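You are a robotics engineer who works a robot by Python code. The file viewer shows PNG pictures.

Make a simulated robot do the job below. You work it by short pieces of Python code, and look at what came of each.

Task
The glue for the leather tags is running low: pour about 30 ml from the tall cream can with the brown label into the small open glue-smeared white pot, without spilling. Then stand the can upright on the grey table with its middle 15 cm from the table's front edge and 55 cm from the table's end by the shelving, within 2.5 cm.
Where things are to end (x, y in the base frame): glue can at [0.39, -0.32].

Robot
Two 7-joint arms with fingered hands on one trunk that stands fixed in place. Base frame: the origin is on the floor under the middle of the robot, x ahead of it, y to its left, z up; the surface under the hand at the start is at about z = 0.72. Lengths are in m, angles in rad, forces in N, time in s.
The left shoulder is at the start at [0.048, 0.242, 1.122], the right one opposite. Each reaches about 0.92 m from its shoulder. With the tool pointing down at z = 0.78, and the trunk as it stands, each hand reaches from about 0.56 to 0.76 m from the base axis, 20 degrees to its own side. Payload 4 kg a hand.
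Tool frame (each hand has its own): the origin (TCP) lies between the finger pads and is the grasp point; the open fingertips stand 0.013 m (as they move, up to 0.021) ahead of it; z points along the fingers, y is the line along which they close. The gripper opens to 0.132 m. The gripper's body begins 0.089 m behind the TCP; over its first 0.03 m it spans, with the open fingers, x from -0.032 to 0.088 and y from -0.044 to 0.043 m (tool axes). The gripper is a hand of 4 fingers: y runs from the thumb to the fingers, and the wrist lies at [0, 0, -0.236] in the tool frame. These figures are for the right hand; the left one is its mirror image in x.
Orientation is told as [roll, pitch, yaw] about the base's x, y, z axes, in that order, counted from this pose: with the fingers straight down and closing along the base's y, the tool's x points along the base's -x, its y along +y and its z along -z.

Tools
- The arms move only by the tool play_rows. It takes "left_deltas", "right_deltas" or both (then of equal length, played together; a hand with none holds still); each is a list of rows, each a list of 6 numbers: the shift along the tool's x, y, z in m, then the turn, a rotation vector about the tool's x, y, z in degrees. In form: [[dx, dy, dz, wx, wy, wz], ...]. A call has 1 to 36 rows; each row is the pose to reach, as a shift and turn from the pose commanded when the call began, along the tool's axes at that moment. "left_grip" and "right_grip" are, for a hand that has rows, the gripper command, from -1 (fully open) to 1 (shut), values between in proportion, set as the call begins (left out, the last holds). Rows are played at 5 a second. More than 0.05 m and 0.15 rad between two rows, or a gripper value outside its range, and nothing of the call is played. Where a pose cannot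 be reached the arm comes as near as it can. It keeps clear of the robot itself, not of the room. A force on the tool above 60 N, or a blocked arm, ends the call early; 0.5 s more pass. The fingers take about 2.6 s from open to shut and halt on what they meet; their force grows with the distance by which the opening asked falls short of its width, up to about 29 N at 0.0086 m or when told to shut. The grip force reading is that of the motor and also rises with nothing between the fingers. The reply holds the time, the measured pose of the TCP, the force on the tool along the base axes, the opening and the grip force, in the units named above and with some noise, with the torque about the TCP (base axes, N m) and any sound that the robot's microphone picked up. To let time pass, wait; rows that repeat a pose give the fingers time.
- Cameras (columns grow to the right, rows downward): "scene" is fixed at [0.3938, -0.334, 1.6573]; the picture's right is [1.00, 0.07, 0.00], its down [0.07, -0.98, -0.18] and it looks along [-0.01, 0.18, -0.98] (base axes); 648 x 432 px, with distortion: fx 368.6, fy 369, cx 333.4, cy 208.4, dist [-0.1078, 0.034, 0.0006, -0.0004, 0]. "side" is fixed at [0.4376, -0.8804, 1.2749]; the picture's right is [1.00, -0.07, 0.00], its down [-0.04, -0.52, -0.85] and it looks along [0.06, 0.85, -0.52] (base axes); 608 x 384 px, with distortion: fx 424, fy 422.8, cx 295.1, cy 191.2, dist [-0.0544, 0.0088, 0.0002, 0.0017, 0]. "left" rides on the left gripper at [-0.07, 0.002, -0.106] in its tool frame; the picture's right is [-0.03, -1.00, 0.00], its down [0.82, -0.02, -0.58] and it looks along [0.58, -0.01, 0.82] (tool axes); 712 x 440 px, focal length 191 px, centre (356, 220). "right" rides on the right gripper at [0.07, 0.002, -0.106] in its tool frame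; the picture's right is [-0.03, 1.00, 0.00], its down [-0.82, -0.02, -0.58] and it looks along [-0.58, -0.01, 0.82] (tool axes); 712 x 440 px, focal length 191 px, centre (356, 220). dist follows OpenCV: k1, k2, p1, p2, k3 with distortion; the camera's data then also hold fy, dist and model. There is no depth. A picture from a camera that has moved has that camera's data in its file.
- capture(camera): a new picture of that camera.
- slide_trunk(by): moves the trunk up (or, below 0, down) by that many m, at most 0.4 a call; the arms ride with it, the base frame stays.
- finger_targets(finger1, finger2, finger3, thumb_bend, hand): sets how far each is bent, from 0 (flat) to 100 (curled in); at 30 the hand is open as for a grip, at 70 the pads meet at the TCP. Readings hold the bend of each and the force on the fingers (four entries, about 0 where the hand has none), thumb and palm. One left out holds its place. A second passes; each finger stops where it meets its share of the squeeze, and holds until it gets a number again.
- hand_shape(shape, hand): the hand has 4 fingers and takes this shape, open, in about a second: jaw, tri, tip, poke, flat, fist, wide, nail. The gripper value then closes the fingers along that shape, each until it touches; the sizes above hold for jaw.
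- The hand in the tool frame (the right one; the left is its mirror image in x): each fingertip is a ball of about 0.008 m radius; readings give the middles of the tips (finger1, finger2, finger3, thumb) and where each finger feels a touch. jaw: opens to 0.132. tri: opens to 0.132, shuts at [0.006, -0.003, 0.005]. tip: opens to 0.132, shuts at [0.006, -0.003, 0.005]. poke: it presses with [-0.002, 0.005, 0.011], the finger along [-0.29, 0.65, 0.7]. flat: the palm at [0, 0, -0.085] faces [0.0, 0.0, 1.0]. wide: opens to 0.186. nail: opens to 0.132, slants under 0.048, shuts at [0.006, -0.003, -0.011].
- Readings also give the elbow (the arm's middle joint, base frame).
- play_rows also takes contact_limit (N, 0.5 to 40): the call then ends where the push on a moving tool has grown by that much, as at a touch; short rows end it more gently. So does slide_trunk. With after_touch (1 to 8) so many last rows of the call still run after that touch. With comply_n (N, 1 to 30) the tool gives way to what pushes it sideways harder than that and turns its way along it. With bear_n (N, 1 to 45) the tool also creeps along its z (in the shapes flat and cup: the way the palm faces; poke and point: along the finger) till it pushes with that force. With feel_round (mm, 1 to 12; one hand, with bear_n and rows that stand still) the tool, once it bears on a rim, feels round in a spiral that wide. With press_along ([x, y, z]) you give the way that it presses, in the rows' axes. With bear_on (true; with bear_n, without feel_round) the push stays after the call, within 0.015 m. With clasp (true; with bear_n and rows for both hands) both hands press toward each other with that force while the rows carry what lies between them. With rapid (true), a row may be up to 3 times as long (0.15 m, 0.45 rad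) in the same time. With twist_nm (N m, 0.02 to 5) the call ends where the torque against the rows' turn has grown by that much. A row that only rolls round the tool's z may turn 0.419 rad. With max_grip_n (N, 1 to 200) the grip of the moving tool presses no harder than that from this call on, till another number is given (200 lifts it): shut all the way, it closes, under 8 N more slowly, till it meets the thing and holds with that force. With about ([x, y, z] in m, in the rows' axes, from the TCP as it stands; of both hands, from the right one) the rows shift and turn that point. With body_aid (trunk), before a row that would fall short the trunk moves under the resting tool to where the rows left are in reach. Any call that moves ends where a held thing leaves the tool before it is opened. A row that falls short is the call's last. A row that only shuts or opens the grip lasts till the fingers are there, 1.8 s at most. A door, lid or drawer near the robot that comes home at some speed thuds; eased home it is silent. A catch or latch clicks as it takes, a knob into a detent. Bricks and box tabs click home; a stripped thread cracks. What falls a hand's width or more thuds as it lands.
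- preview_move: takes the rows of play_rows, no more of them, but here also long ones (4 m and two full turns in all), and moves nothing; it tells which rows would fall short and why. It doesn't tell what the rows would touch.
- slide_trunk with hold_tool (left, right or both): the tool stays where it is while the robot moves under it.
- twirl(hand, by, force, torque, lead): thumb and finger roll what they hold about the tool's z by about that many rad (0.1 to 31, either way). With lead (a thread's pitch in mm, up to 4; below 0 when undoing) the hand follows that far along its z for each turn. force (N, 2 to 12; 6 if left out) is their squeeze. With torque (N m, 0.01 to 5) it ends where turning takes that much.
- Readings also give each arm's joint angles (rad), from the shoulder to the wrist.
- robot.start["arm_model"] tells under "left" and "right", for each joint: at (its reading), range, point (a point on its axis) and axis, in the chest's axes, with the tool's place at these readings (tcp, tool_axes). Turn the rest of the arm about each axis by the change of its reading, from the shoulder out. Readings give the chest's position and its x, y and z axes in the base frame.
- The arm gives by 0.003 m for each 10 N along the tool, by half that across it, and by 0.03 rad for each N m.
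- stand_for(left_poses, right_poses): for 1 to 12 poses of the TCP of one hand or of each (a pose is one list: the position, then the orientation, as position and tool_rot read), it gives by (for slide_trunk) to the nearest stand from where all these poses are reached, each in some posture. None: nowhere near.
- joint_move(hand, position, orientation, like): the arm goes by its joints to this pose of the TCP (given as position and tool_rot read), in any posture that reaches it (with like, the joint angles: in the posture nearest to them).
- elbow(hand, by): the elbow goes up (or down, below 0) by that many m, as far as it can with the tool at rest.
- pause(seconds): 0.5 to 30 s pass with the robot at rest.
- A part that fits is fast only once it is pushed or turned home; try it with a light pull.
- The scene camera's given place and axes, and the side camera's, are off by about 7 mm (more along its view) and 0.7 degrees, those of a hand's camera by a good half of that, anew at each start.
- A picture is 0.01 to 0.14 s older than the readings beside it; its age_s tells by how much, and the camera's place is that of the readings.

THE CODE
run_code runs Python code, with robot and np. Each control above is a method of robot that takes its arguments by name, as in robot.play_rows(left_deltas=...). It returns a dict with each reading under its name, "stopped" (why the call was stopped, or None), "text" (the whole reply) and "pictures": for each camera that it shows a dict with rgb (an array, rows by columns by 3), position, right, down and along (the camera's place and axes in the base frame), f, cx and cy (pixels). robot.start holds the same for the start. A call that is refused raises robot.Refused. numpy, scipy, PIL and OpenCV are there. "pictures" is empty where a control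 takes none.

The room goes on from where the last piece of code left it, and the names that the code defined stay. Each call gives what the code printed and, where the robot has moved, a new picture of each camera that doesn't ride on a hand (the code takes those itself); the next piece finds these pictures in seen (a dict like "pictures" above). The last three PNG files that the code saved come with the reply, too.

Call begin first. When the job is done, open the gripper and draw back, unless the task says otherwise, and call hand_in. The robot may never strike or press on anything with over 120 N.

Request:
begin()

```text
The code runs in /workdir/runs/start0.
time: 0.0
left_position: [0.4653, -0.0697, 1.0258]
left_tool_rot: [-0.002, 0.0, 0.001]
left_ft_force: [-0.8, 0.4, 0.4]
left_ft_torque: [0.01, 0.01, 0.01]
left_finger_gap: 0.132
left_gripper_force: 0.1
left_shape: jaw
left_bend: [30.0, 30.0, 30.0, 30.0]
left_finger forces: [0.0, 0.0, 0.0, 0.0, 0.0, 0.0]
left_fingertips: [[-0.0179, 0.0738, 0.0051], [0.0179, 0.074, 0.0043], [0.0178, -0.074, 0.0054], [-0.0179, -0.0742, 0.0049]]
left_joint angles: [2.087, 0.068, -1.681, 1.482, -1.162, 1.538, -0.187]
left_elbow: [0.3755, 0.2371, 1.2595]
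right_position: [0.4164, -0.5012, 1.0013]
right_tool_rot: [-0.001, 0.001, -0.001]
right_ft_force: [0.6, 0.8, -0.1]
right_ft_torque: [0.03, 0.01, 0.02]
right_finger_gap: 0.132
right_gripper_force: 0.2
right_shape: jaw
right_bend: [30.0, 30.0, 30.0, 30.0]
right_finger forces: [0.1, 0.0, 0.0, 0.0, 0.0, 0.1]
right_fingertips: [[0.0182, 0.0743, 0.005], [-0.0178, 0.0742, 0.0052], [-0.0184, -0.0735, 0.0047], [0.0179, -0.0737, 0.0049]]
right_joint angles: [1.251, 1.438, -0.784, 1.82, -1.529, 1.932, 1.939]
right_elbow: [0.1224, -0.592, 1.1133]
trunk travel left (down, up): [-0.35, 0.405]
chest position: [0.0302, 0.0088, 1.1262]
chest axes: [[0.9938, -0.0006, -0.1108], [-0.0002, 1.0, -0.0073], [0.1108, 0.0073, 0.9938]]
at 0 s; pictures: scene, side
```

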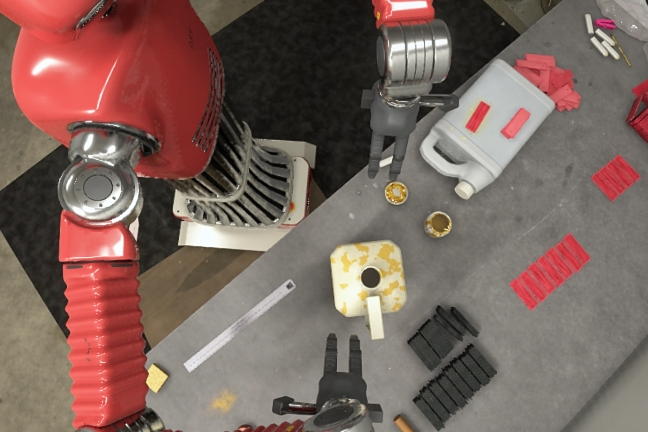

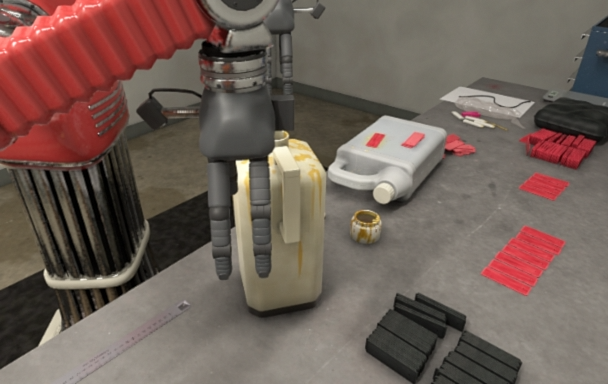

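```python
import numpy as np, cv2
from PIL import Image
print(robot.start.keys())
for k,v in robot.start['pictures'].items():
    print(k,{a:(b if a!='rgb' else b.shape) for a,b in v.items()})
print(robot.start['arm_model'])
def save(p,name,scale=2,crop=None):
    im=p['rgb'] if isinstance(p,dict) else p
    if crop: im=im[crop[1]:crop[3],crop[0]:crop[2]]
    im=cv2.resize(np.ascontiguousarray(im),None,fx=scale,fy=scale,interpolation=cv2.INTER_CUBIC)
    Image.fromarray(im).save(name)
L=robot.capture(camera='left'); R=robot.capture(camera='right')
print(L['text'])
save(L['pictures']['left'],'l.png'); save(R['pictures']['right'],'r.png')
save(robot.start['pictures']['scene'],'s.png',5,(300,150,500,360))
```

```text
dict_keys(['stopped', 'text', 'time', 'left_position', 'left_tool_rot', 'left_ft_force', 'left_ft_torque', 'left_finger_gap', 'left_gripper_force', 'left_shape', 'left_bend', 'left_finger forces', 'left_fingertips', 'left_joint angles', 'left_elbow', 'right_position', 'right_tool_rot', 'right_ft_force', 'right_ft_torque', 'right_finger_gap', 'right_gripper_force', 'right_shape', 'right_bend', 'right_finger forces', 'right_fingertips', 'right_joint angles', 'right_elbow', 'trunk travel left (down, up)', 'chest position', 'chest axes', 'pictures', 'arm_model'])
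scene {'position': array([ 0.3938, -0.334 ,  1.6573]), 'right': array([0.9976, 0.0686, 0.    ]), 'down': array([ 0.0674, -0.9808, -0.183 ]), 'along': array([-0.0126,  0.1826, -0.9831]), 'f': 368.6, 'cx': 333.4, 'cy': 208.4, 'fy': 369.0, 'dist': array([-0.1078,  0.034 ,  0.0006, -0.0004,  0.    ]), 'model': 'radial', 'age_s': 0.047, 'rgb': (432, 648, 3)}
right {'position': array([ 0.3452, -0.5005,  1.1078]), 'right': array([2.640e-02, 9.997e-01, 3.000e-04]), 'down': array([ 0.8155, -0.0216,  0.5783]), 'along': array([ 0.5781, -0.015 , -0.8159]), 'f': 191.2, 'cx': 356.0, 'cy': 220.0, 'age_s': 0.027, 'rgb': (440, 712, 3)}
left {'position': array([ 0.5355, -0.068 ,  1.1313]), 'right': array([ 0.0269, -0.9996,  0.0029]), 'down': array([-0.8163, -0.0204,  0.5772]), 'along': array([-0.5769, -0.0179, -0.8166]), 'f': 191.2, 'cx': 356.0, 'cy': 220.0, 'age_s': 0.042, 'rgb': (440, 712, 3)}
side {'position': array([ 0.4376, -0.8804,  1.2749]), 'right': array([ 0.9977, -0.0681,  0.    ]), 'down': array([-0.0357, -0.5222, -0.8521]), 'along': array([ 0.0581,  0.8501, -0.5234]), 'f': 424.0, 'cx': 295.1, 'cy': 191.2, 'fy': 422.8, 'dist': array([-0.0544,  0.0088,  0.0002,  0.0017,  0.    ]), 'model': 'radial', 'age_s': 0.025, 'rgb': (384, 608, 3)}
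{'left': {'at': [2.08689, 0.06824, -1.68093, 1.48126, -1.16221, 1.53781, -0.18692], 'range': [[-1.15192, 2.96706], [-0.40143, 2.56563], [-2.56563, 2.56563], [0.03491, 2.51327], [-2.86234, 2.86234], [-2.00713, 2.00713], [-3.00197, 3.00197]], 'point': [[0.0192, 0.1622, -0.0017], [0.0192, 0.2342, -0.0012], [0.1112, 0.2411, 0.0511], [0.3294, 0.2267, 0.1712], [0.3757, 0.129, 0.1839], [0.4181, -0.0888, 0.1784], [0.4242, -0.0881, 0.1237]], 'axis': [[0.0008, -1.0, -0.0073], [-0.4942, -0.0067, 0.8693], [-0.8673, -0.0653, -0.4935], [0.4846, 0.1163, -0.867], [-0.1911, 0.9813, 0.0249], [0.9759, 0.1872, 0.1124], [-0.1119, -0.0133, 0.9936]], 'slides': [False, False, False, False, False, False, False], 'tcp': [0.4445, -0.0857, -0.0565], 'tool_axes': [[-0.9937, -0.0015, -0.1119], [-0.003, 0.9999, 0.013], [0.1119, 0.0133, -0.9936]]}, 'right': {'at': [1.2521, 1.43833, -0.78418, 1.8202, -1.52926, 1.93173, 1.93958], 'range': [[-1.15192, 2.96706], [-0.40143, 2.56563], [-2.56563, 2.56563], [0.03491, 2.51327], [-2.86234, 2.86234], [-2.00713, 2.00713], [-3.00197, 3.00197]], 'point': [[0.0195, -0.1786, -0.0042], [0.0196, -0.2506, -0.0047], [0.033, -0.3557, -0.0099], [0.0915, -0.5981, -0.0079], [0.1885, -0.5923, 0.0414], [0.3722, -0.5185, 0.1418], [0.3783, -0.5178, 0.0871]], 'axis': [[0.0008, -1.0, -0.0073], [-0.3126, 0.0067, -0.9499], [0.1263, -0.9908, -0.0485], [-0.4458, -0.1003, 0.8895], [0.8276, 0.3325, 0.4523], [-0.3593, 0.9328, -0.0282], [0.1112, 0.0128, -0.9937]], 'slides': [False, False, False, False, False, False, False], 'tcp': [0.3985, -0.5155, -0.0931], 'tool_axes': [[-0.9938, 0.0003, -0.1112], [-0.0011, 0.9999, 0.0128], [0.1112, 0.0128, -0.9937]]}}
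taken
at 0 s; pictures: l.png, r.png, s.png
```

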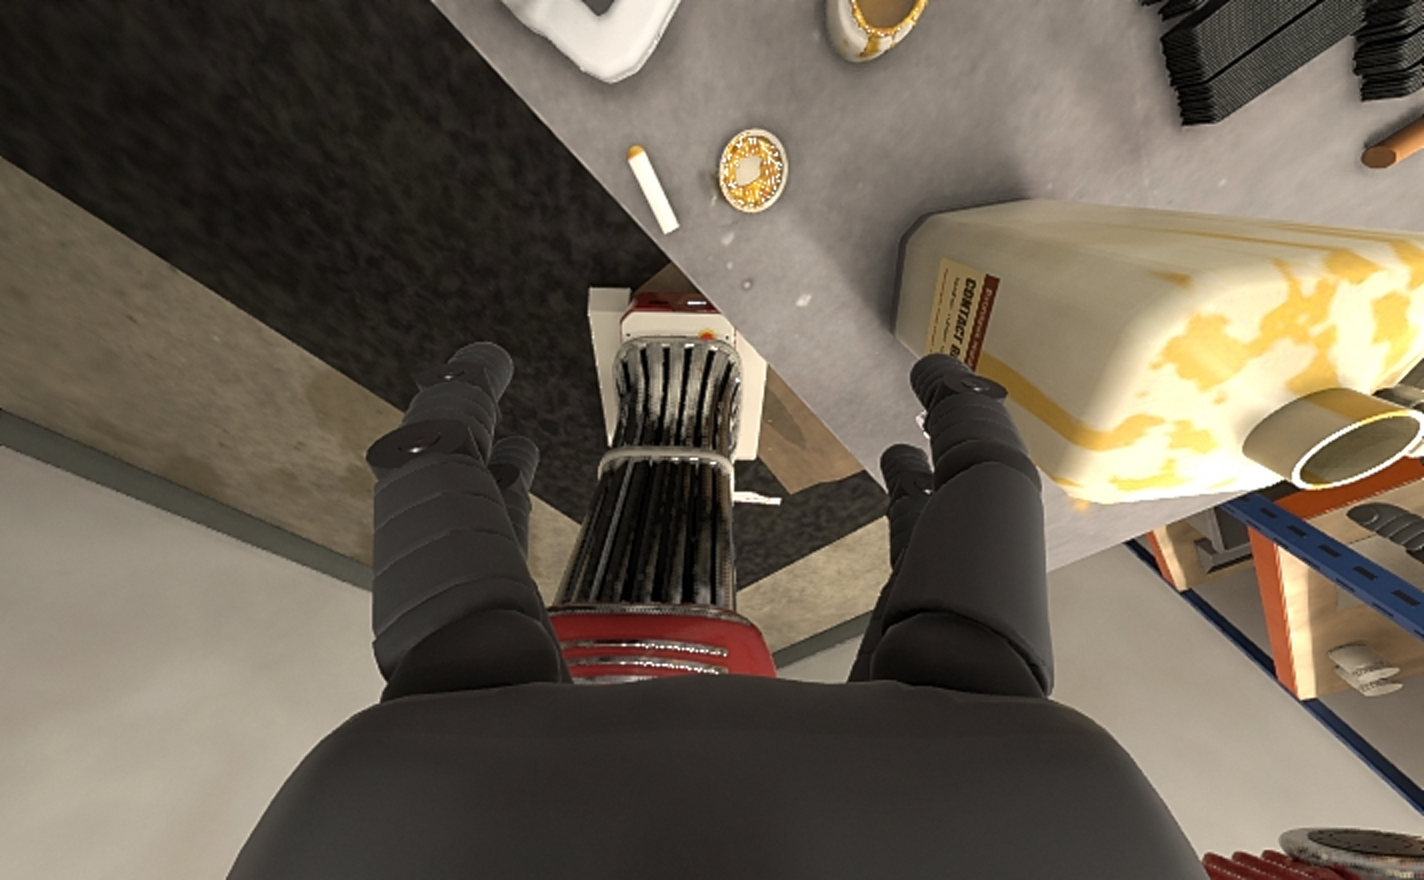

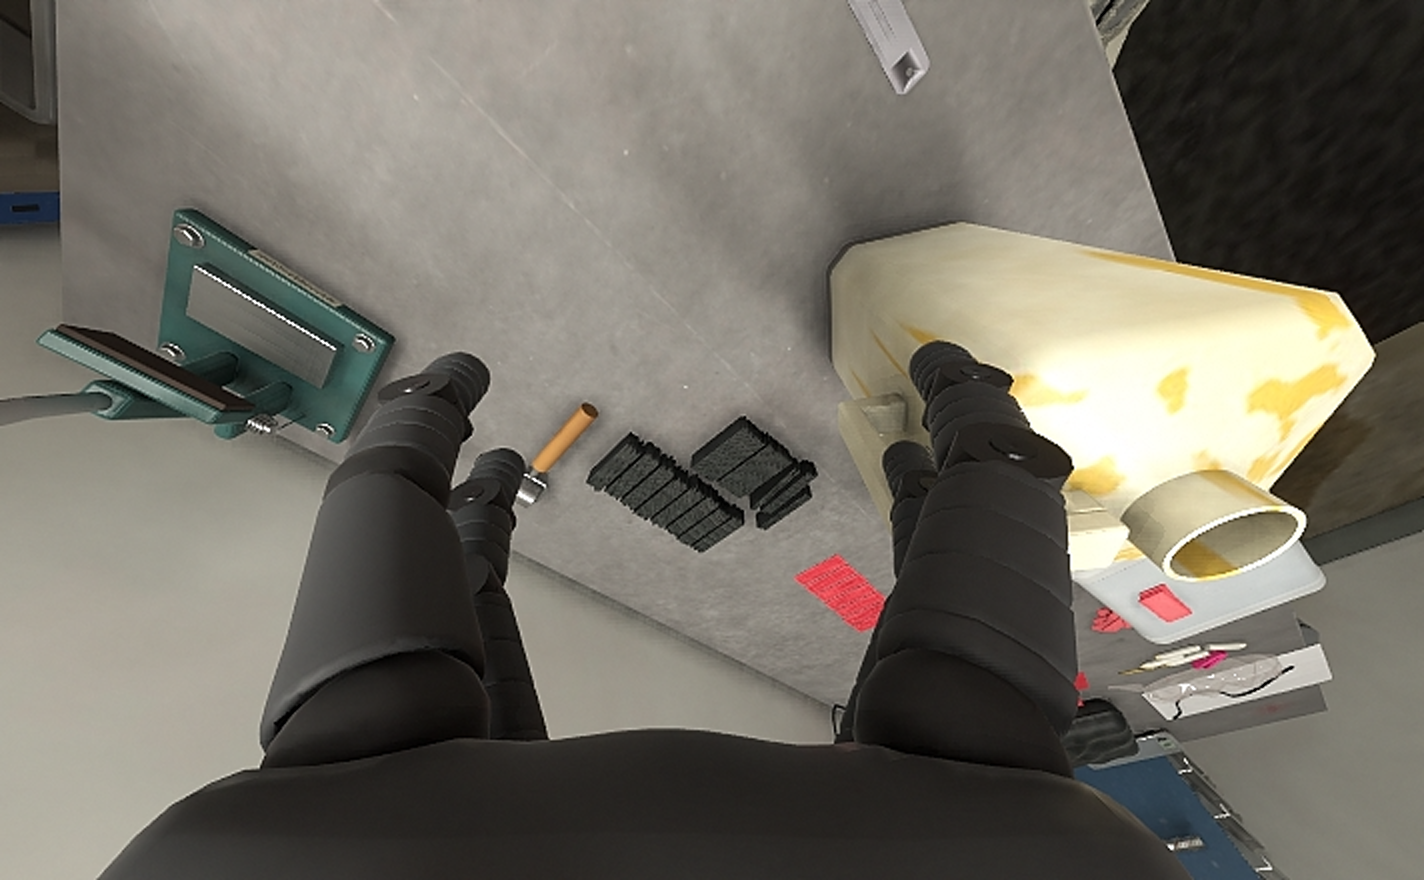

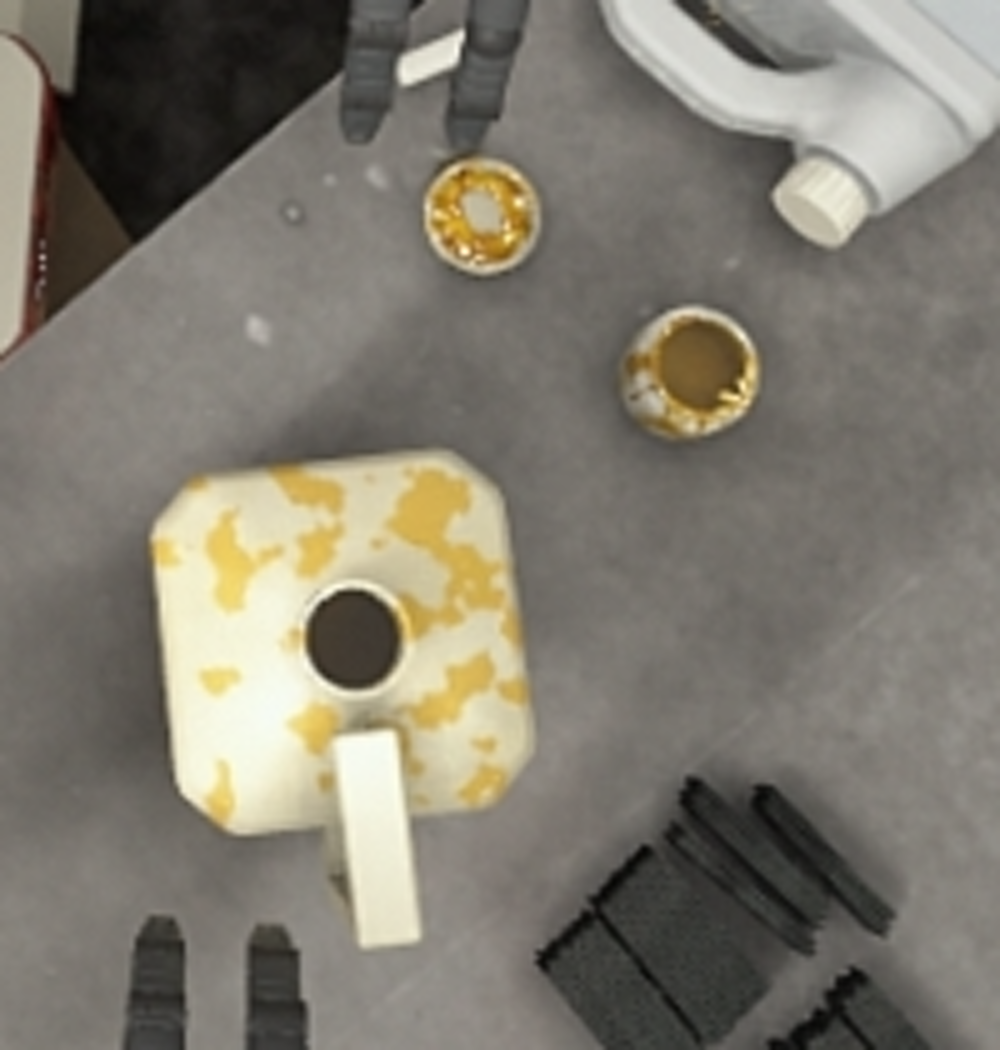

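```python
S0=robot.start['pictures']
def ray(p,u,v):
    fy=p.get('fy',p['f'])
    if 'dist' in p:
        K=np.array([[p['f'],0,p['cx']],[0,fy,p['cy']],[0,0,1]])
        x,y=cv2.undistortPoints(np.array([[[u,v]]],float),K,np.array(p['dist'],float))[0,0]
    else:
        x,y=(u-p['cx'])/p['f'],(v-p['cy'])/fy
    d=np.array(p['along'])+x*np.array(p['right'])+y*np.array(p['down'])
    return np.array(p['position'],float),d/np.linalg.norm(d)
def onz(p,u,v,z):
    o,d=ray(p,u,v); return o+d*(z-o[2])/d[2]
def tri(*obs):
    A=np.zeros((3,3));b=np.zeros(3);rs=[]
    for p,u,v in obs:
        o,d=ray(p,u,v);M=np.eye(3)-np.outer(d,d);A+=M;b+=M@o;rs.append((o,M))
    X=np.linalg.solve(A,b)
    return X,[float(np.linalg.norm(M@(X-o))) for o,M in rs]
def proj(p,X):
    X=np.atleast_2d(X)-np.array(p['position'])
    x=X@np.array(p['right']);y=X@np.array(p['down']);z=X@np.array(p['along'])
    x=x/z;y=y/z
    if 'dist' in p:
        k1,k2,p1,p2,k3=p['dist'];r2=x*x+y*y;k=1+k1*r2+k2*r2*r2+k3*r2**3
        x,y=x*k+2*p1*x*y+p2*(r2+2*x*x),y*k+p1*(r2+2*y*y)+2*p2*x*y
    return np.stack([p['cx']+p['f']*x,p['cy']+p.get('fy',p['f'])*y],1)
def grid(p,name,crop,scale,step=10,pts=None,lines=None):
    im=p['rgb'][crop[1]:crop[3],crop[0]:crop[2]]
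    im=cv2.resize(np.ascontiguousarray(im),None,fx=scale,fy=scale,interpolation=cv2.INTER_CUBIC)
    f=lambda u,v:(int(round((u-crop[0]+.5)*scale-.5)),int(round((v-crop[1]+.5)*scale-.5)))
    if step:
        for u in range((crop[0]//step+1)*step,crop[2],step):
            x=f(u,0)[0];cv2.line(im,(x,0),(x,8),(0,255,255),1);cv2.putText(im,str(u),(x-12,20),0,0.38,(0,255,255),1)
            for v in range((crop[1]//step+1)*step,crop[3],step):
                cv2.circle(im,f(u,v),1,(0,255,255),-1)
        for v in range((crop[1]//step+1)*step,crop[3],step):
            y=f(0,v)[1];cv2.line(im,(0,y),(8,y),(0,255,255),1);cv2.putText(im,str(v),(10,y+4),0,0.38,(0,255,255),1)
    if pts is not None:
        for u,v in proj(p,pts):
            if abs(u)<5000 and abs(v)<5000: cv2.circle(im,f(u,v),2,(255,0,255),-1)
    if lines is not None:
        for l in lines:
            q=proj(p,l)
            for a,b in zip(q[:-1],q[1:]):
                if max(abs(a).max(),abs(b).max())<5000: cv2.line(im,f(*a),f(*b),(255,0,255),1)
    Image.fromarray(im).save(name)
grid(S0['side'],'a.png',(190,100,410,330),5)
grid(S0['scene'],'b.png',(320,170,470,350),6)
```

```text
at 0 s; pictures: a.png, b.png
```

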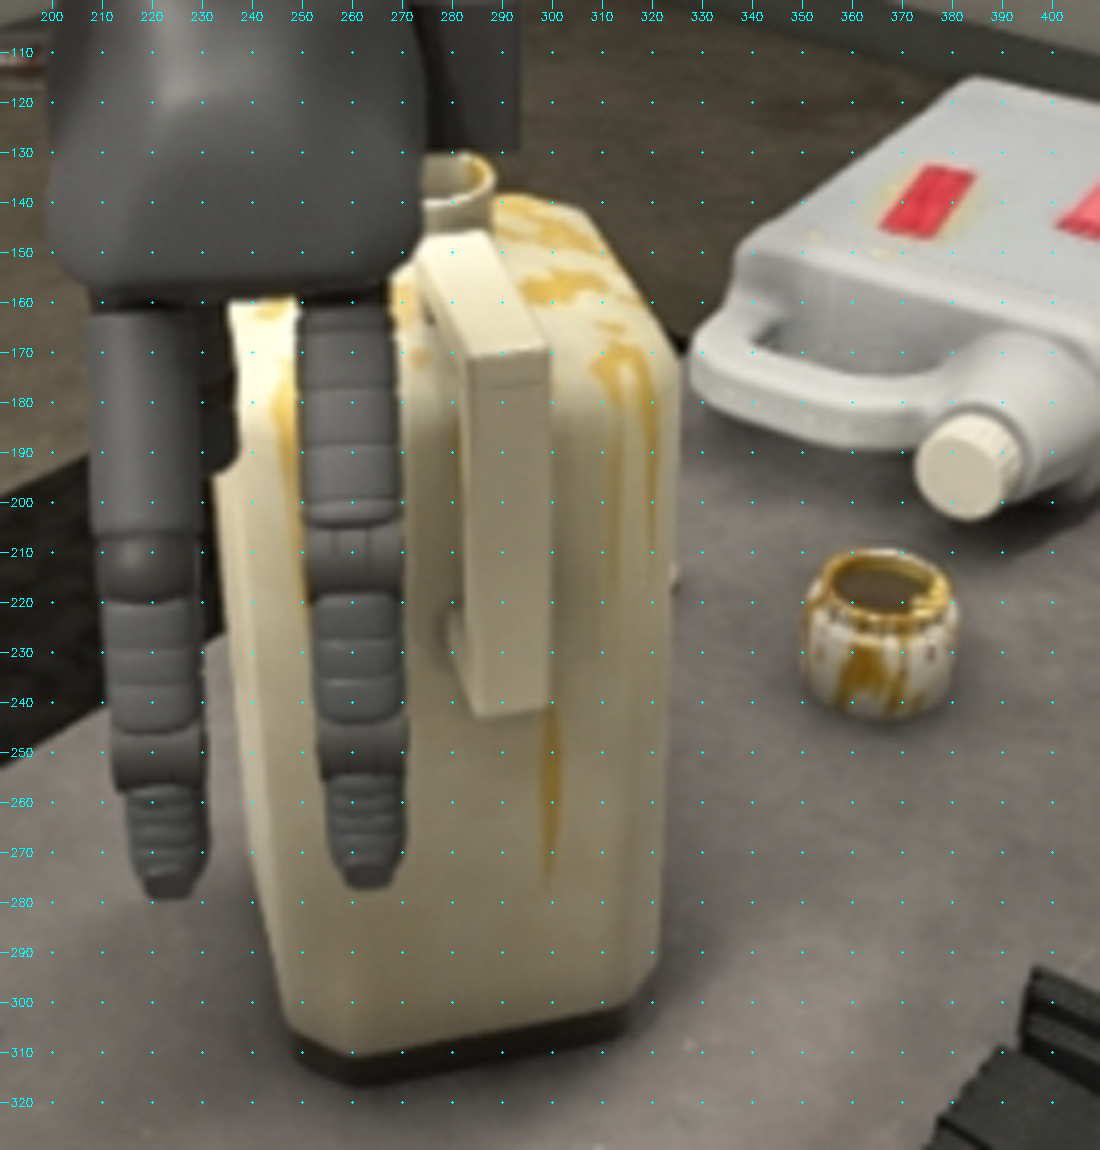

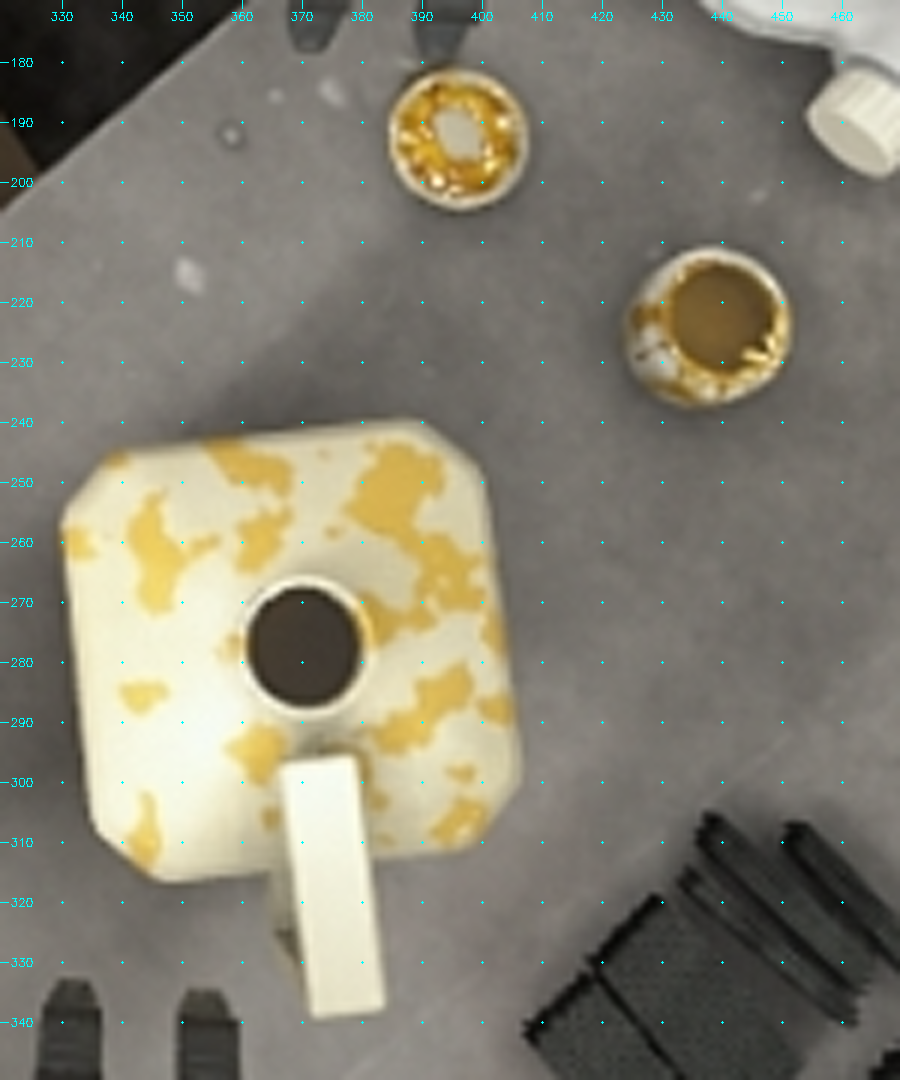

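```python
sc,sd=S0['scene'],S0['side']; l0=L['pictures']['left']; r0=R['pictures']['right']
np.set_printoptions(precision=4,suppress=True)
print('handle outer top L',tri((sc,371.5,339.3),(sd,283,171.5)))
print('handle outer top R',tri((sc,383.8,338),(sd,299,169)))
print('handle inner top R',tri((sc,379,295.5),(sd,287,145.5)))
print('neck',tri((sc,370.3,277.5),(r0,1235/2,543/2),(l0,1362/2,450/2)))
print('neck',tri((sc,370.3,277.5),(r0,1235/2,543/2)))
print('pot',tri((sc,440,222.5),(sd,366.3,217)))
print('lid',tri((sc,396.2,193),(l0,753/2,170/2)))
print('can bottom',onz(sd,261,317,.72),onz(sd,315,306.5,.72))
for u,v in [(330,256),(338,245),(389,239.5),(400,248),(406.5,300),(398,310.5),(346,316.5),(335,307)]:
    print(onz(sc,u,v,0.96))
print(l0['position'],r0['position'])
```

```text
handle outer top L (array([ 0.4586, -0.4319,  1.0279]), [0.004986795729437627, 0.004986795729437484])
handle outer top R (array([ 0.4784, -0.4283,  1.0288]), [0.005211987248919847, 0.005211987248919876])
handle inner top R (array([ 0.4671, -0.3598,  1.0283]), [0.004961281139159666, 0.004961281139159848])
neck (array([ 0.455 , -0.3261,  1.0171]), [0.005191302705094891, 0.00472155384761553, 0.005275119567820442])
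neck (array([ 0.4541, -0.3296,  1.0237]), [0.0025966432460535005, 0.0025966432460533123])
pot (array([ 0.6357, -0.1881,  0.7824]), [0.0063547314972192, 0.006354731497219305])
lid (array([ 0.5395, -0.1066,  0.7212]), [0.00353103532713935, 0.0035310353271394345])
can bottom [ 0.4138 -0.3817  0.72  ] [ 0.5074 -0.3642  0.72  ]
[ 0.3847 -0.2957  0.96  ]
[ 0.3984 -0.274   0.96  ]
[ 0.4944 -0.2571  0.96  ]
[ 0.516  -0.2719  0.96  ]
[ 0.5323 -0.3677  0.96  ]
[ 0.5173 -0.3877  0.96  ]
[ 0.4219 -0.4045  0.96  ]
[ 0.4005 -0.3888  0.96  ]
[ 0.5355 -0.068   1.1313] [ 0.3452 -0.5005  1.1078]
at 0 s; pictures: none, as the robot has not moved
```

```python
for s in (2,2,5,5,10,10):
    r=robot.pause(seconds=s)
    print(s,r['time'],r['left_ft_force'],r['right_ft_force'],r['left_ft_torque'],r['right_ft_torque'])
print(r['text']); print(r.keys())
```

```text
2 2.0 [-0.1, 0.2, -0.7] [0.2, 0.4, -0.5] [0.03, -0.02, 0.01] [0.03, 0.0, 0.02]
2 4.0 [0.4, 0.1, 0.2] [-0.2, 0.2, -0.1] [-0.01, -0.02, 0.02] [0.01, 0.05, 0.0]
5 9.0 [-0.1, 0.5, 0.8] [-0.1, 0.4, 0.6] [0.04, 0.01, -0.01] [0.02, 0.01, 0.02]
5 14.0 [0.3, 0.4, 0.0] [0.9, -0.6, 0.2] [0.0, 0.02, 0.02] [0.0, -0.01, 0.02]
10 24.0 [-0.3, 0.4, 0.2] [0.6, -0.7, 0.4] [0.03, -0.02, -0.03] [-0.01, 0.01, 0.01]
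10 34.0 [0.9, 0.3, 0.3] [-0.2, 0.8, -0.3] [0.03, 0.01, -0.04] [0.01, 0.03, -0.01]
time: 34.0
left_position: [0.4651, -0.0696, 1.0255]
left_tool_rot: [-0.002, 0.0, 0.001]
left_ft_force: [0.9, 0.3, 0.3]
left_mean force: [0.02, 0.01, 0.0]
left_ft_torque: [0.03, 0.01, -0.04]
left_finger_gap: 0.132
left_gripper_force: 0.0
left_shape: jaw
left_bend: [30.0, 30.0, 30.0, 30.0]
left_finger forces: [0.0, 0.0, 0.1, 0.0, 0.0, 0.0]
left_fingertips: [[-0.0179, 0.0738, 0.0051], [0.0179, 0.074, 0.0043], [0.0178, -0.074, 0.0054], [-0.0179, -0.0742, 0.0049]]
left_joint angles: [2.086, 0.07, -1.681, 1.484, -1.162, 1.536, -0.187]
left_elbow: [0.3755, 0.2371, 1.2595]
right_position: [0.4162, -0.5012, 1.0018]
right_tool_rot: [-0.003, 0.002, -0.001]
right_ft_force: [-0.2, 0.8, -0.3]
right_mean force: [0.07, 0.14, -0.08]
right_ft_torque: [0.01, 0.03, -0.01]
right_finger_gap: 0.132
right_gripper_force: 0.1
right_shape: jaw
right_bend: [30.0, 30.0, 30.0, 30.0]
right_finger forces: [0.0, 0.1, 0.0, 0.0, 0.0, 0.0]
right_fingertips: [[0.0182, 0.0743, 0.005], [-0.0178, 0.0742, 0.0052], [-0.0184, -0.0735, 0.0047], [0.0179, -0.0737, 0.0049]]
right_joint angles: [1.253, 1.436, -0.784, 1.82, -1.531, 1.934, 1.941]
right_elbow: [0.1224, -0.592, 1.1133]
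trunk travel left (down, up): [-0.35, 0.405]
chest position: [0.0303, 0.0088, 1.1262]
chest axes: [[0.9938, -0.0008, -0.1109], [0.0, 1.0, -0.0073], [0.1109, 0.0073, 0.9938]]
dict_keys(['stopped', 'text', 'time', 'left_position', 'left_tool_rot', 'left_ft_force', 'left_mean force', 'left_ft_torque', 'left_finger_gap', 'left_gripper_force', 'left_shape', 'left_bend', 'left_finger forces', 'left_fingertips', 'left_joint angles', 'left_elbow', 'right_position', 'right_tool_rot', 'right_ft_force', 'right_mean force', 'right_ft_torque', 'right_finger_gap', 'right_gripper_force', 'right_shape', 'right_bend', 'right_finger forces', 'right_fingertips', 'right_joint angles', 'right_elbow', 'trunk travel left (down, up)', 'chest position', 'chest axes', 'pictures'])
at 34 s; pictures: scene, side
```

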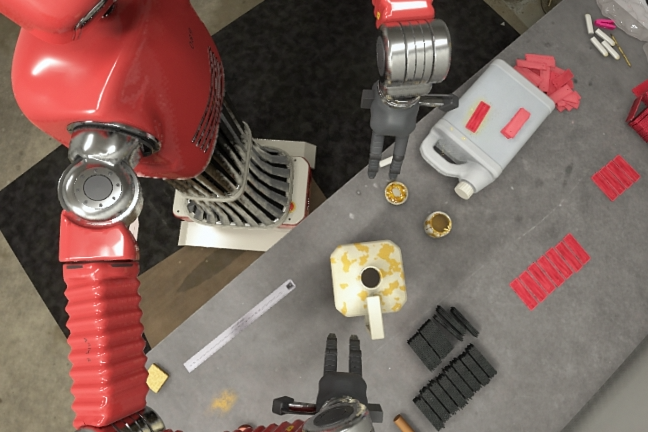

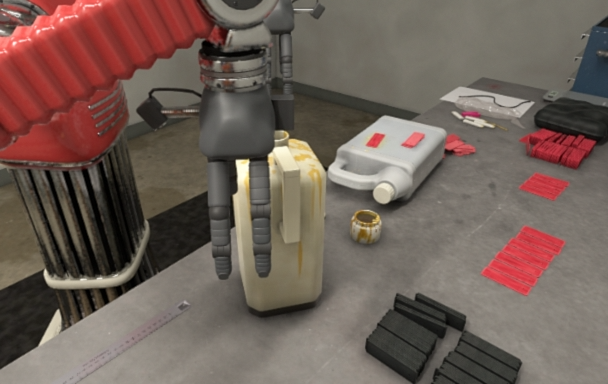

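```python
for s in (1,1,1,1,3,3,3,3,10,10,10,30,30):
    r=robot.pause(seconds=s)
    print(s,r['time'],r['left_mean force'],r['right_mean force'])
```

```text
1 35.0 [-0.23, -0.05, -0.17] [0.11, -0.23, -0.05]
1 36.0 [-0.32, 0.11, -0.25] [-0.29, 0.12, 0.02]
1 37.0 [-0.06, 0.22, -0.12] [-0.1, -0.02, -0.4]
1 38.0 [-0.38, -0.23, 0.3] [0.13, -0.08, 0.11]
3 41.0 [0.02, -0.11, 0.16] [0.12, -0.16, 0.01]
3 44.0 [-0.09, 0.07, 0.1] [-0.02, -0.02, -0.01]
3 47.0 [0.03, 0.04, -0.06] [0.0, -0.01, -0.02]
3 50.0 [-0.04, 0.05, 0.02] [0.02, -0.04, 0.02]
10 60.0 [0.07, -0.04, 0.0] [0.06, 0.01, 0.02]
10 70.0 [-0.02, -0.03, 0.04] [0.03, -0.01, 0.03]
10 80.0 [-0.01, 0.03, 0.1] [-0.01, 0.03, -0.05]
30 110.0 [-0.04, -0.02, -0.03] [0.0, 0.01, -0.01]
30 140.0 [0.01, 0.0, -0.04] [0.0, -0.02, -0.01]
at 140 s; pictures: scene, side
```

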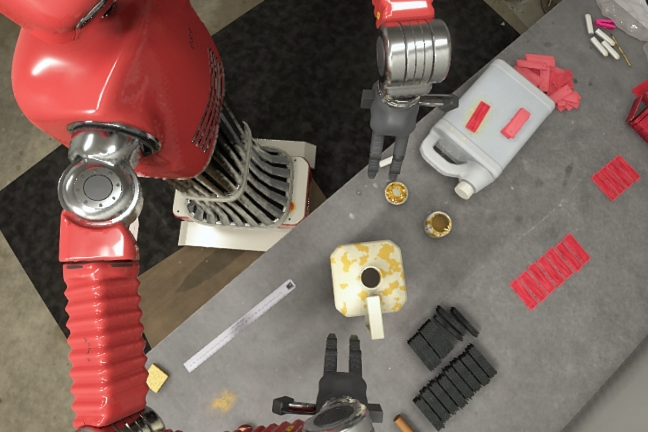

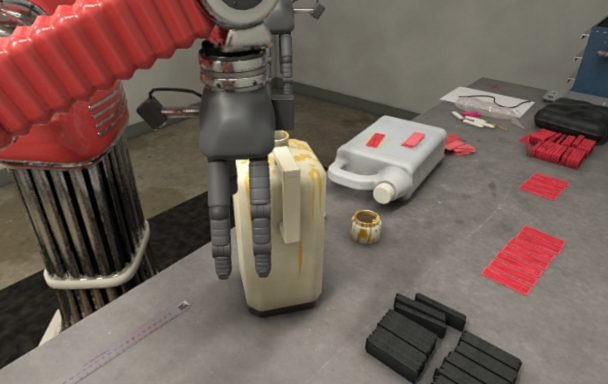

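```python
from scipy.spatial.transform import Rotation as Ro, Slerp
R0=np.diag([-1.,1,-1])
def rot2R(e): return Ro.from_euler('xyz',e).as_matrix()@R0
def R2rot(Rm): return Ro.from_matrix(Rm@R0.T).as_euler('xyz')
def Rz(d): return Ro.from_euler('z',d,degrees=True).as_matrix()
def Rax(a,d): a=np.array(a,float); return Ro.from_rotvec(a/np.linalg.norm(a)*np.radians(d)).as_matrix()
last=r
def meas(h,r=None):
    r=r or last
    return np.array(r[h+'_position'],float),rot2R(r[h+'_tool_rot'])
cmd={h:meas(h) for h in('left','right')}
def rows_for(h,poses,base=None):
    p0,Rm0=base or cmd[h]
    return [list(map(float,np.r_[Rm0.T@(p-p0),np.degrees(Ro.from_matrix(Rm0.T@Rm).as_rotvec())])) for p,Rm in poses]
def interp(a,b,ds=0.02,da=5,n=None,ease=False):
    (p0,Ra),(p1,Rb)=a,b
    rv=Ro.from_matrix(Ra.T@Rb).as_rotvec()
    n=n or max(1,int(np.ceil(max(np.linalg.norm(p1-p0)/ds,np.degrees(np.linalg.norm(rv))/da))))
    ts=np.arange(1,n+1)/n
    if ease: ts=0.5-0.5*np.cos(np.pi*ts)
    return [(p0+(p1-p0)*t,Ra@Ro.from_rotvec(rv*t).as_matrix()) for t in ts]
def brief(h,r=None):
    r=r or last
    p,Rm=meas(h,r)
    print(h,'t',r['time'],'p',p,'err',np.round(p-cmd[h][0],4),'aerr',np.round(np.degrees(Ro.from_matrix(Rm@cmd[h][1].T).as_rotvec()),2),'F',r[h+'_ft_force'],r.get(h+'_mean force'),'T',r[h+'_ft_torque'],'gap',r[h+'_finger_gap'],'stop',r['stopped'])
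    print('   q',r[h+'_joint angles'],'elbow',r[h+'_elbow'])
def play(h,poses,grip=None,quiet=False,**kw):
    global last
    for i in range(0,len(poses),36):
        ch=poses[i:i+36]
        a={h+'_deltas':rows_for(h,ch)}
        if grip is not None: a[h+'_grip']=grip
        last=robot.play_rows(**a,**kw)
        if last['stopped']:
            cmd[h]=meas(h); print('STOPPED',last['stopped']); print(last['text']); break
        cmd[h]=ch[-1]
    if not quiet: brief(h)
    return last
def move(h,p,Rm=None,ds=0.02,da=5,hold=0,n=None,ease=False,**kw):
    t=(np.array(p,float),cmd[h][1] if Rm is None else Rm)
    return play(h,interp(cmd[h],t,ds,da,n,ease)+[t]*hold,**kw)
def prev(h,poses,base=None):
    r=robot.preview_move(**{h+'_deltas':rows_for(h,poses,base)}); print(r['text']); return r
def cap(c):
    return robot.capture(camera=c)['pictures'][c]
prev('left',[(np.array([0.57,-0.16,1.0]),R0),(np.array([0.57,-0.18,0.85]),R0)])
r=move('left',[0.57,-0.13,1.0],R0,grip=1,hold=3)
print(r['text'])
l1=cap('left'); save(l1,'l.png')
```

```text
left hand would fall short: row 1, 2 (row 1: the arm would meet the robot's body; short by 0.013 m and 0.0 rad; no clear posture reaches the last pose from here; it does with the tool turned by [0.0, -0.262, 0.0] rad about the base axes; with body_aid the robot looks for a place from which the rows are in reach)
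left fingertips at the last pose, as now bent (base frame): [[0.588, -0.108, 0.845], [0.552, -0.108, 0.845], [0.552, -0.256, 0.844], [0.588, -0.256, 0.844]]
left t 143.2 p [ 0.5705 -0.1334  1.0003] err [ 0.0005 -0.0034  0.0003] aerr [-0.11 -0.    0.06] F [-0.3, 0.0, 0.1] [0.09, 0.06, 0.07] T [-0.02, 0.01, 0.0] gap 0.0556 stop None
   q [1.958, -0.269, -1.724, 0.75, -1.227, 1.618, -0.564] elbow [0.3709, 0.1203, 1.2088]
time: 143.2
left_position: [0.5705, -0.1334, 1.0003]
left_tool_rot: [-0.002, 0.0, 0.001]
left_ft_force: [-0.3, 0.0, 0.1]
left_mean force: [0.09, 0.06, 0.07]
left_ft_torque: [-0.02, 0.01, 0.0]
left_finger_gap: 0.0556
left_gripper_force: 0.1
left_shape: jaw
left_bend: [54.0, 54.0, 55.0, 52.0]
left_finger forces: [0.0, 0.1, 0.0, 0.1, 0.0, 0.0]
left_fingertips: [[-0.0179, 0.0339, 0.0052], [0.0176, 0.0349, 0.0049], [0.018, -0.0329, 0.0047], [-0.0182, -0.0381, 0.0051]]
left_joint angles: [1.958, -0.269, -1.724, 0.75, -1.227, 1.618, -0.564]
left_elbow: [0.3709, 0.1203, 1.2088]
right_position: [0.4163, -0.5012, 1.0017]
right_tool_rot: [-0.003, 0.002, -0.001]
right_ft_force: [-0.6, -0.4, -0.3]
right_mean force: [0.0, 0.16, -0.06]
right_ft_torque: [0.0, -0.02, 0.01]
right_finger_gap: 0.132
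right_gripper_force: 0.0
right_shape: jaw
right_bend: [30.0, 30.0, 30.0, 30.0]
right_finger forces: [0.0, 0.0, 0.1, 0.0, 0.0, 0.1]
right_fingertips: [[0.0182, 0.0743, 0.005], [-0.0178, 0.0742, 0.0052], [-0.0184, -0.0735, 0.0047], [0.0179, -0.0737, 0.0049]]
right_joint angles: [1.253, 1.436, -0.784, 1.82, -1.531, 1.936, 1.941]
right_elbow: [0.1224, -0.592, 1.1133]
left joints allow a turn about the tool's z of: [2.443, -3.491]
trunk travel left (down, up): [-0.35, 0.405]
chest position: [0.0303, 0.0087, 1.1262]
chest axes: [[0.9938, -0.0008, -0.1109], [0.0, 1.0, -0.0072], [0.1109, 0.0072, 0.9938]]
at 144 s; pictures: scene, side, l.png
```

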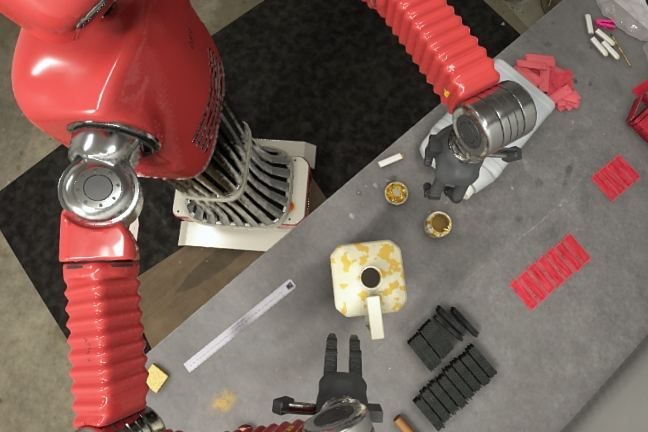

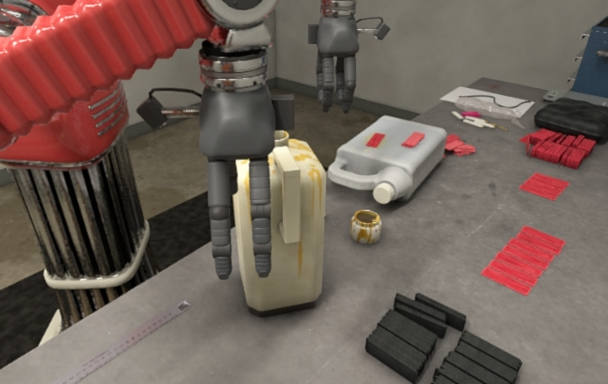

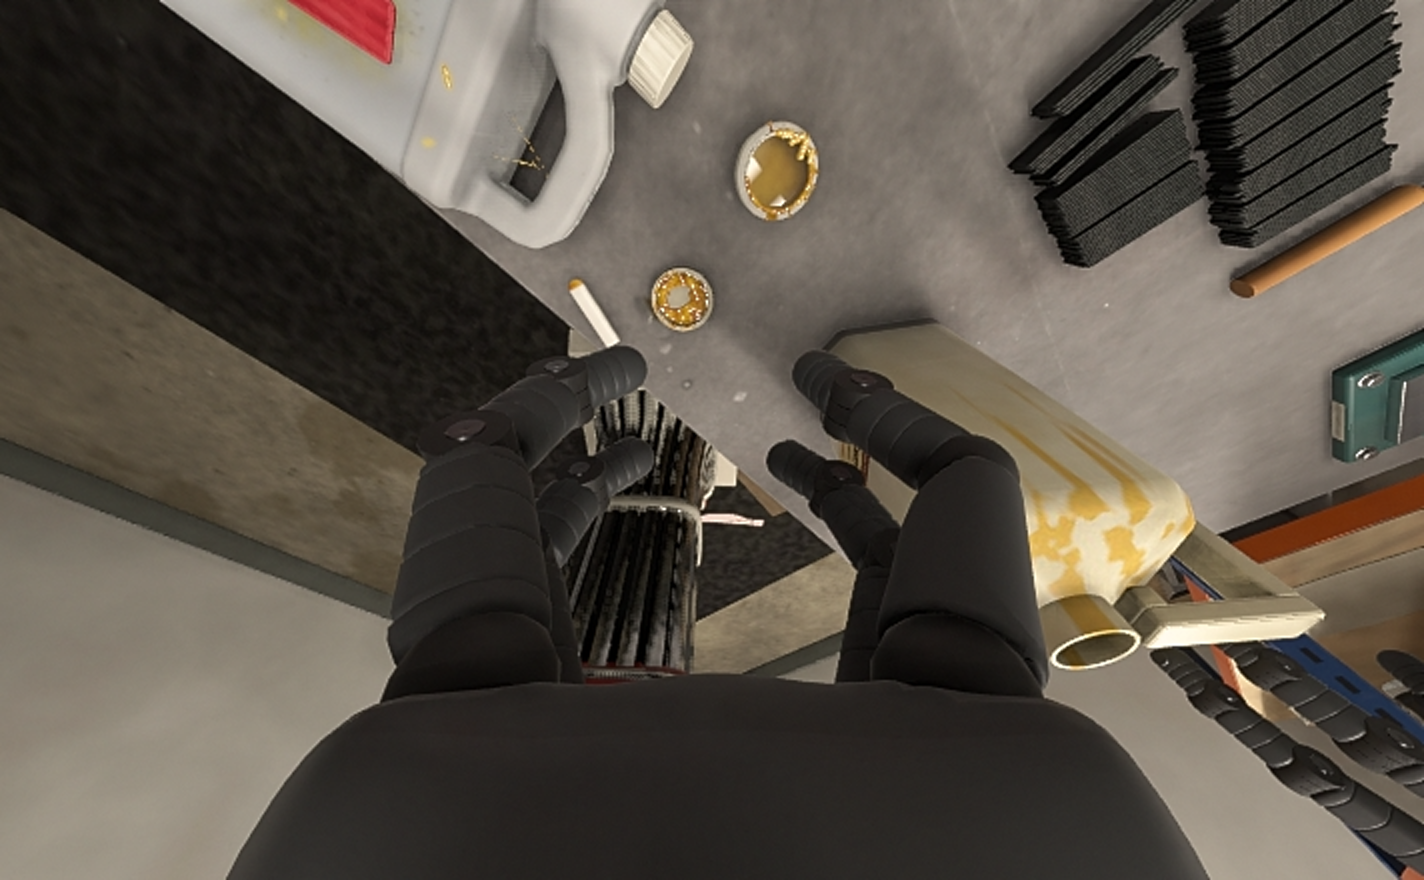

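```python
from scipy.optimize import least_squares
AM=robot.start['arm_model']
def chest(r=None):
    r=r or last
    return np.array(r['chest position']),np.array(r['chest axes']).T
def rodr(a,t):
    K=np.array([[0,-a[2],a[1]],[a[2],0,-a[0]],[-a[1],a[0],0]]);return np.eye(3)+np.sin(t)*K+(1-np.cos(t))*K@K
def fk(h,q,ch=None):
    m=AM[h];cp,cR=ch or chest()
    Rm=np.eye(3);t=np.zeros(3);pts=[]
    for i in range(7):
        P=np.array(m['point'][i]);a=np.array(m['axis'][i]);a=a/np.linalg.norm(a)
        pts.append(cp+cR@(Rm@P+t))
        Ri=rodr(a,q[i]-m['at'][i]);t=Rm@(P-Ri@P)+t;Rm=Rm@Ri
    return cp+cR@(Rm@np.array(m['tcp'])+t),cR@Rm@np.array(m['tool_axes']).T,np.array(pts)
for h in('left','right'):
    p,Rm,pts=fk(h,last[h+'_joint angles']);print(p,meas(h)[0],np.degrees(Ro.from_matrix(Rm@meas(h)[1].T).as_rotvec()));print(pts)
def ik(h,p,Rm,q0,ch=None,w=0.01):
    rg=np.array(AM[h]['range']);q0=np.clip(q0,rg[:,0]+.03,rg[:,1]-.03)
    def f(q):
        a,b,_=fk(h,q,ch);return np.r_[(a-p)*5,Ro.from_matrix(b@Rm.T).as_rotvec(),w*(q-q0)]
    s=least_squares(f,q0,bounds=(rg[:,0]+.02,rg[:,1]-.02));return s.x,np.linalg.norm(s.fun[:6])
grid(l1,'a.png',(350,45,430,125),12,5)
```

```text
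[ 0.5695 -0.139   0.9959] [ 0.5705 -0.1334  1.0003] [ 0.3747 -0.046   0.0008]
[[ 0.0492  0.1709  1.1212]
 [ 0.0492  0.2429  1.1212]
 [ 0.1476  0.2147  1.1491]
 [ 0.3706  0.1195  1.2076]
 [ 0.4507  0.0473  1.2226]
 [ 0.5694 -0.14    1.2323]
 [ 0.5694 -0.1398  1.1773]]
[ 0.4159 -0.5077  0.9933] [ 0.4163 -0.5012  1.0017] [0.3781 0.002  0.033 ]
[[ 0.0492 -0.1699  1.1211]
 [ 0.0493 -0.2419  1.1212]
 [ 0.0622 -0.3471  1.1152]
 [ 0.1211 -0.5894  1.1122]
 [ 0.2229 -0.5831  1.1506]
 [ 0.4164 -0.5085  1.2297]
 [ 0.4162 -0.5083  1.1747]]
at 144 s; pictures: a.png
```

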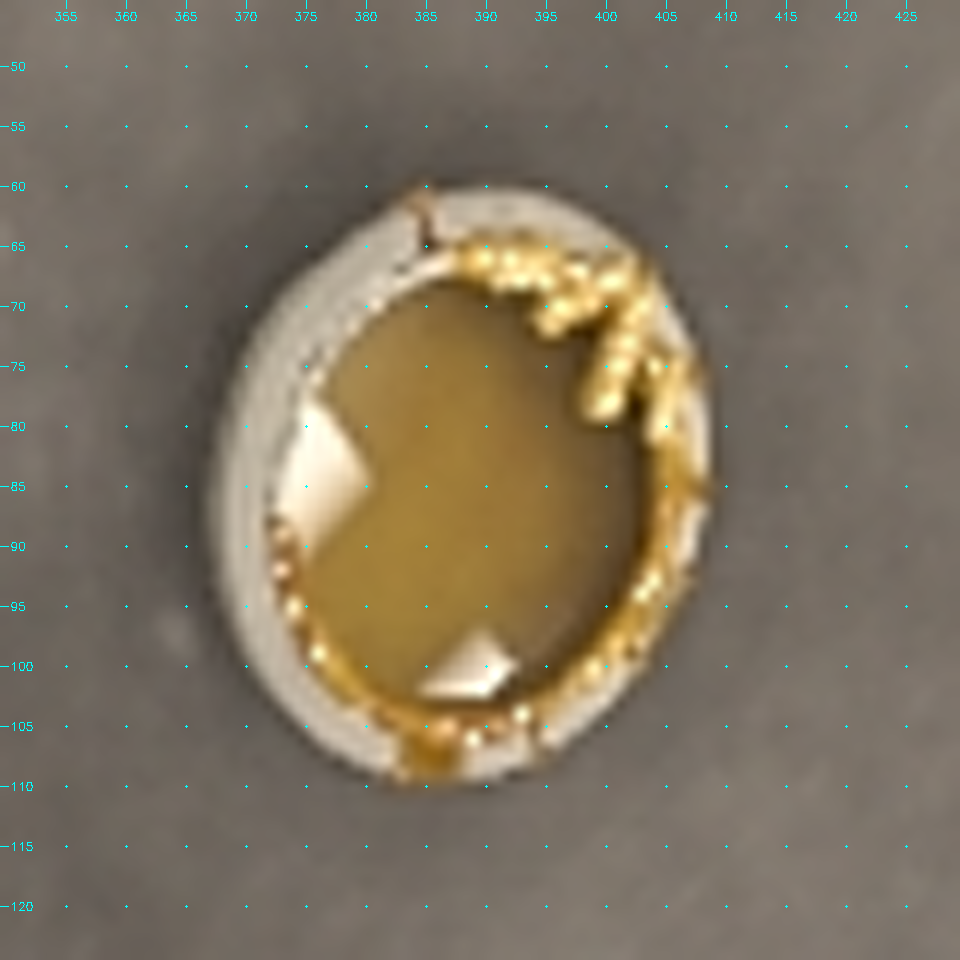

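```python
def toolR(h,az,dn,roll=0):
    a,d=np.radians([az,dn])
    z=np.array([np.cos(a)*np.cos(d),np.sin(a)*np.cos(d),-np.sin(d)])
    up=np.array([np.cos(a)*np.sin(d),np.sin(a)*np.sin(d),np.cos(d)])
    x=up if h=='right' else -up   # camera on top
    return np.c_[x,np.cross(z,x),z]@Rz(roll)
CAMOFF={'left':np.array([-.07,.002,-.106]),'right':np.array([.07,.002,-.106])}
def tcp_for_cam(h,c,Rm): return np.array(c)-Rm@CAMOFF[h]
print(toolR('left',0,90))
POT=np.array([0.636,-0.188,0.775])
# landmarks
for n,(u,v) in dict(edge1=(325,203),edge2=(150,350),edge3=(540,22)).items(): print(n,onz(sc,u,v,.72))
print('jerry cap',tri((sc,462,192),(sd,383,193)))
print('jerry handle',tri((sc,421,152),(sd,329,172)))
print('jerry tag',tri((sc,478,117),(sd,375,140)))
print('jerry tag2',tri((sc,516,123),(sd,413,139)))
print('pot',tri((sc,440,222.5),(sd,366.3,217),(l1,388.5,85.5)))
views=[]
for az,dn,dep,dist in[(-50,55,65,.22),(-50,55,72,.19),(-30,65,85,.19),(-70,40,50,.24)]:
    Rm=toolR('left',az,dn);a=np.radians(az);e=np.radians(dep)
    c=POT+dist*np.array([-np.cos(a)*np.cos(e),-np.sin(a)*np.cos(e),np.sin(e)])
    p=tcp_for_cam('left',c,Rm);views.append((p,Rm));print(p,c,'wrist',p-0.236*Rm[:,2])
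prev('left',views)
```

```text
[[-1.  0.  0.]
 [ 0.  1.  0.]
 [-0.  0. -1.]]
edge1 [ 0.3591 -0.1472  0.72  ]
edge2 [-0.0517 -0.5508  0.72  ]
edge3 [0.9699 0.4589 0.72  ]
jerry cap (array([ 0.6881, -0.1102,  0.7893]), [0.005703553771806277, 0.005703553771806363])
jerry handle (array([ 0.5826, -0.0176,  0.7945]), [0.006475642304127977, 0.006475642304128001])
jerry tag (array([0.7104, 0.0688, 0.8346]), [0.008739627410634826, 0.008739627410634774])
jerry tag2 (array([0.8038, 0.0598, 0.8392]), [0.00866709498341861, 0.008667094983418586])
pot (array([ 0.638 , -0.1814,  0.7753]), [0.008515053615580373, 0.006457379390871474, 0.0043239858840832595])
[ 0.5769 -0.1207  0.8474] [ 0.5762 -0.1168  0.9744] wrist [ 0.4899 -0.017   1.0407]
[ 0.599  -0.147   0.8287] [ 0.5983 -0.143   0.9557] wrist [ 0.5119 -0.0433  1.022 ]
[ 0.6045 -0.1721  0.8386] [ 0.6217 -0.1797  0.9643] wrist [ 0.5181 -0.1223  1.0525]
[ 0.5937 -0.0777  0.8371] [ 0.5832 -0.043   0.9589] wrist [0.5319 0.0921 0.9888]
every row is in reach
left fingertips at the last pose, as now bent (base frame): [[0.609, -0.092, 0.847], [0.601, -0.07, 0.819], [0.582, -0.077, 0.819], [0.59, -0.098, 0.847]]
at 145 s; pictures: scene, side
```

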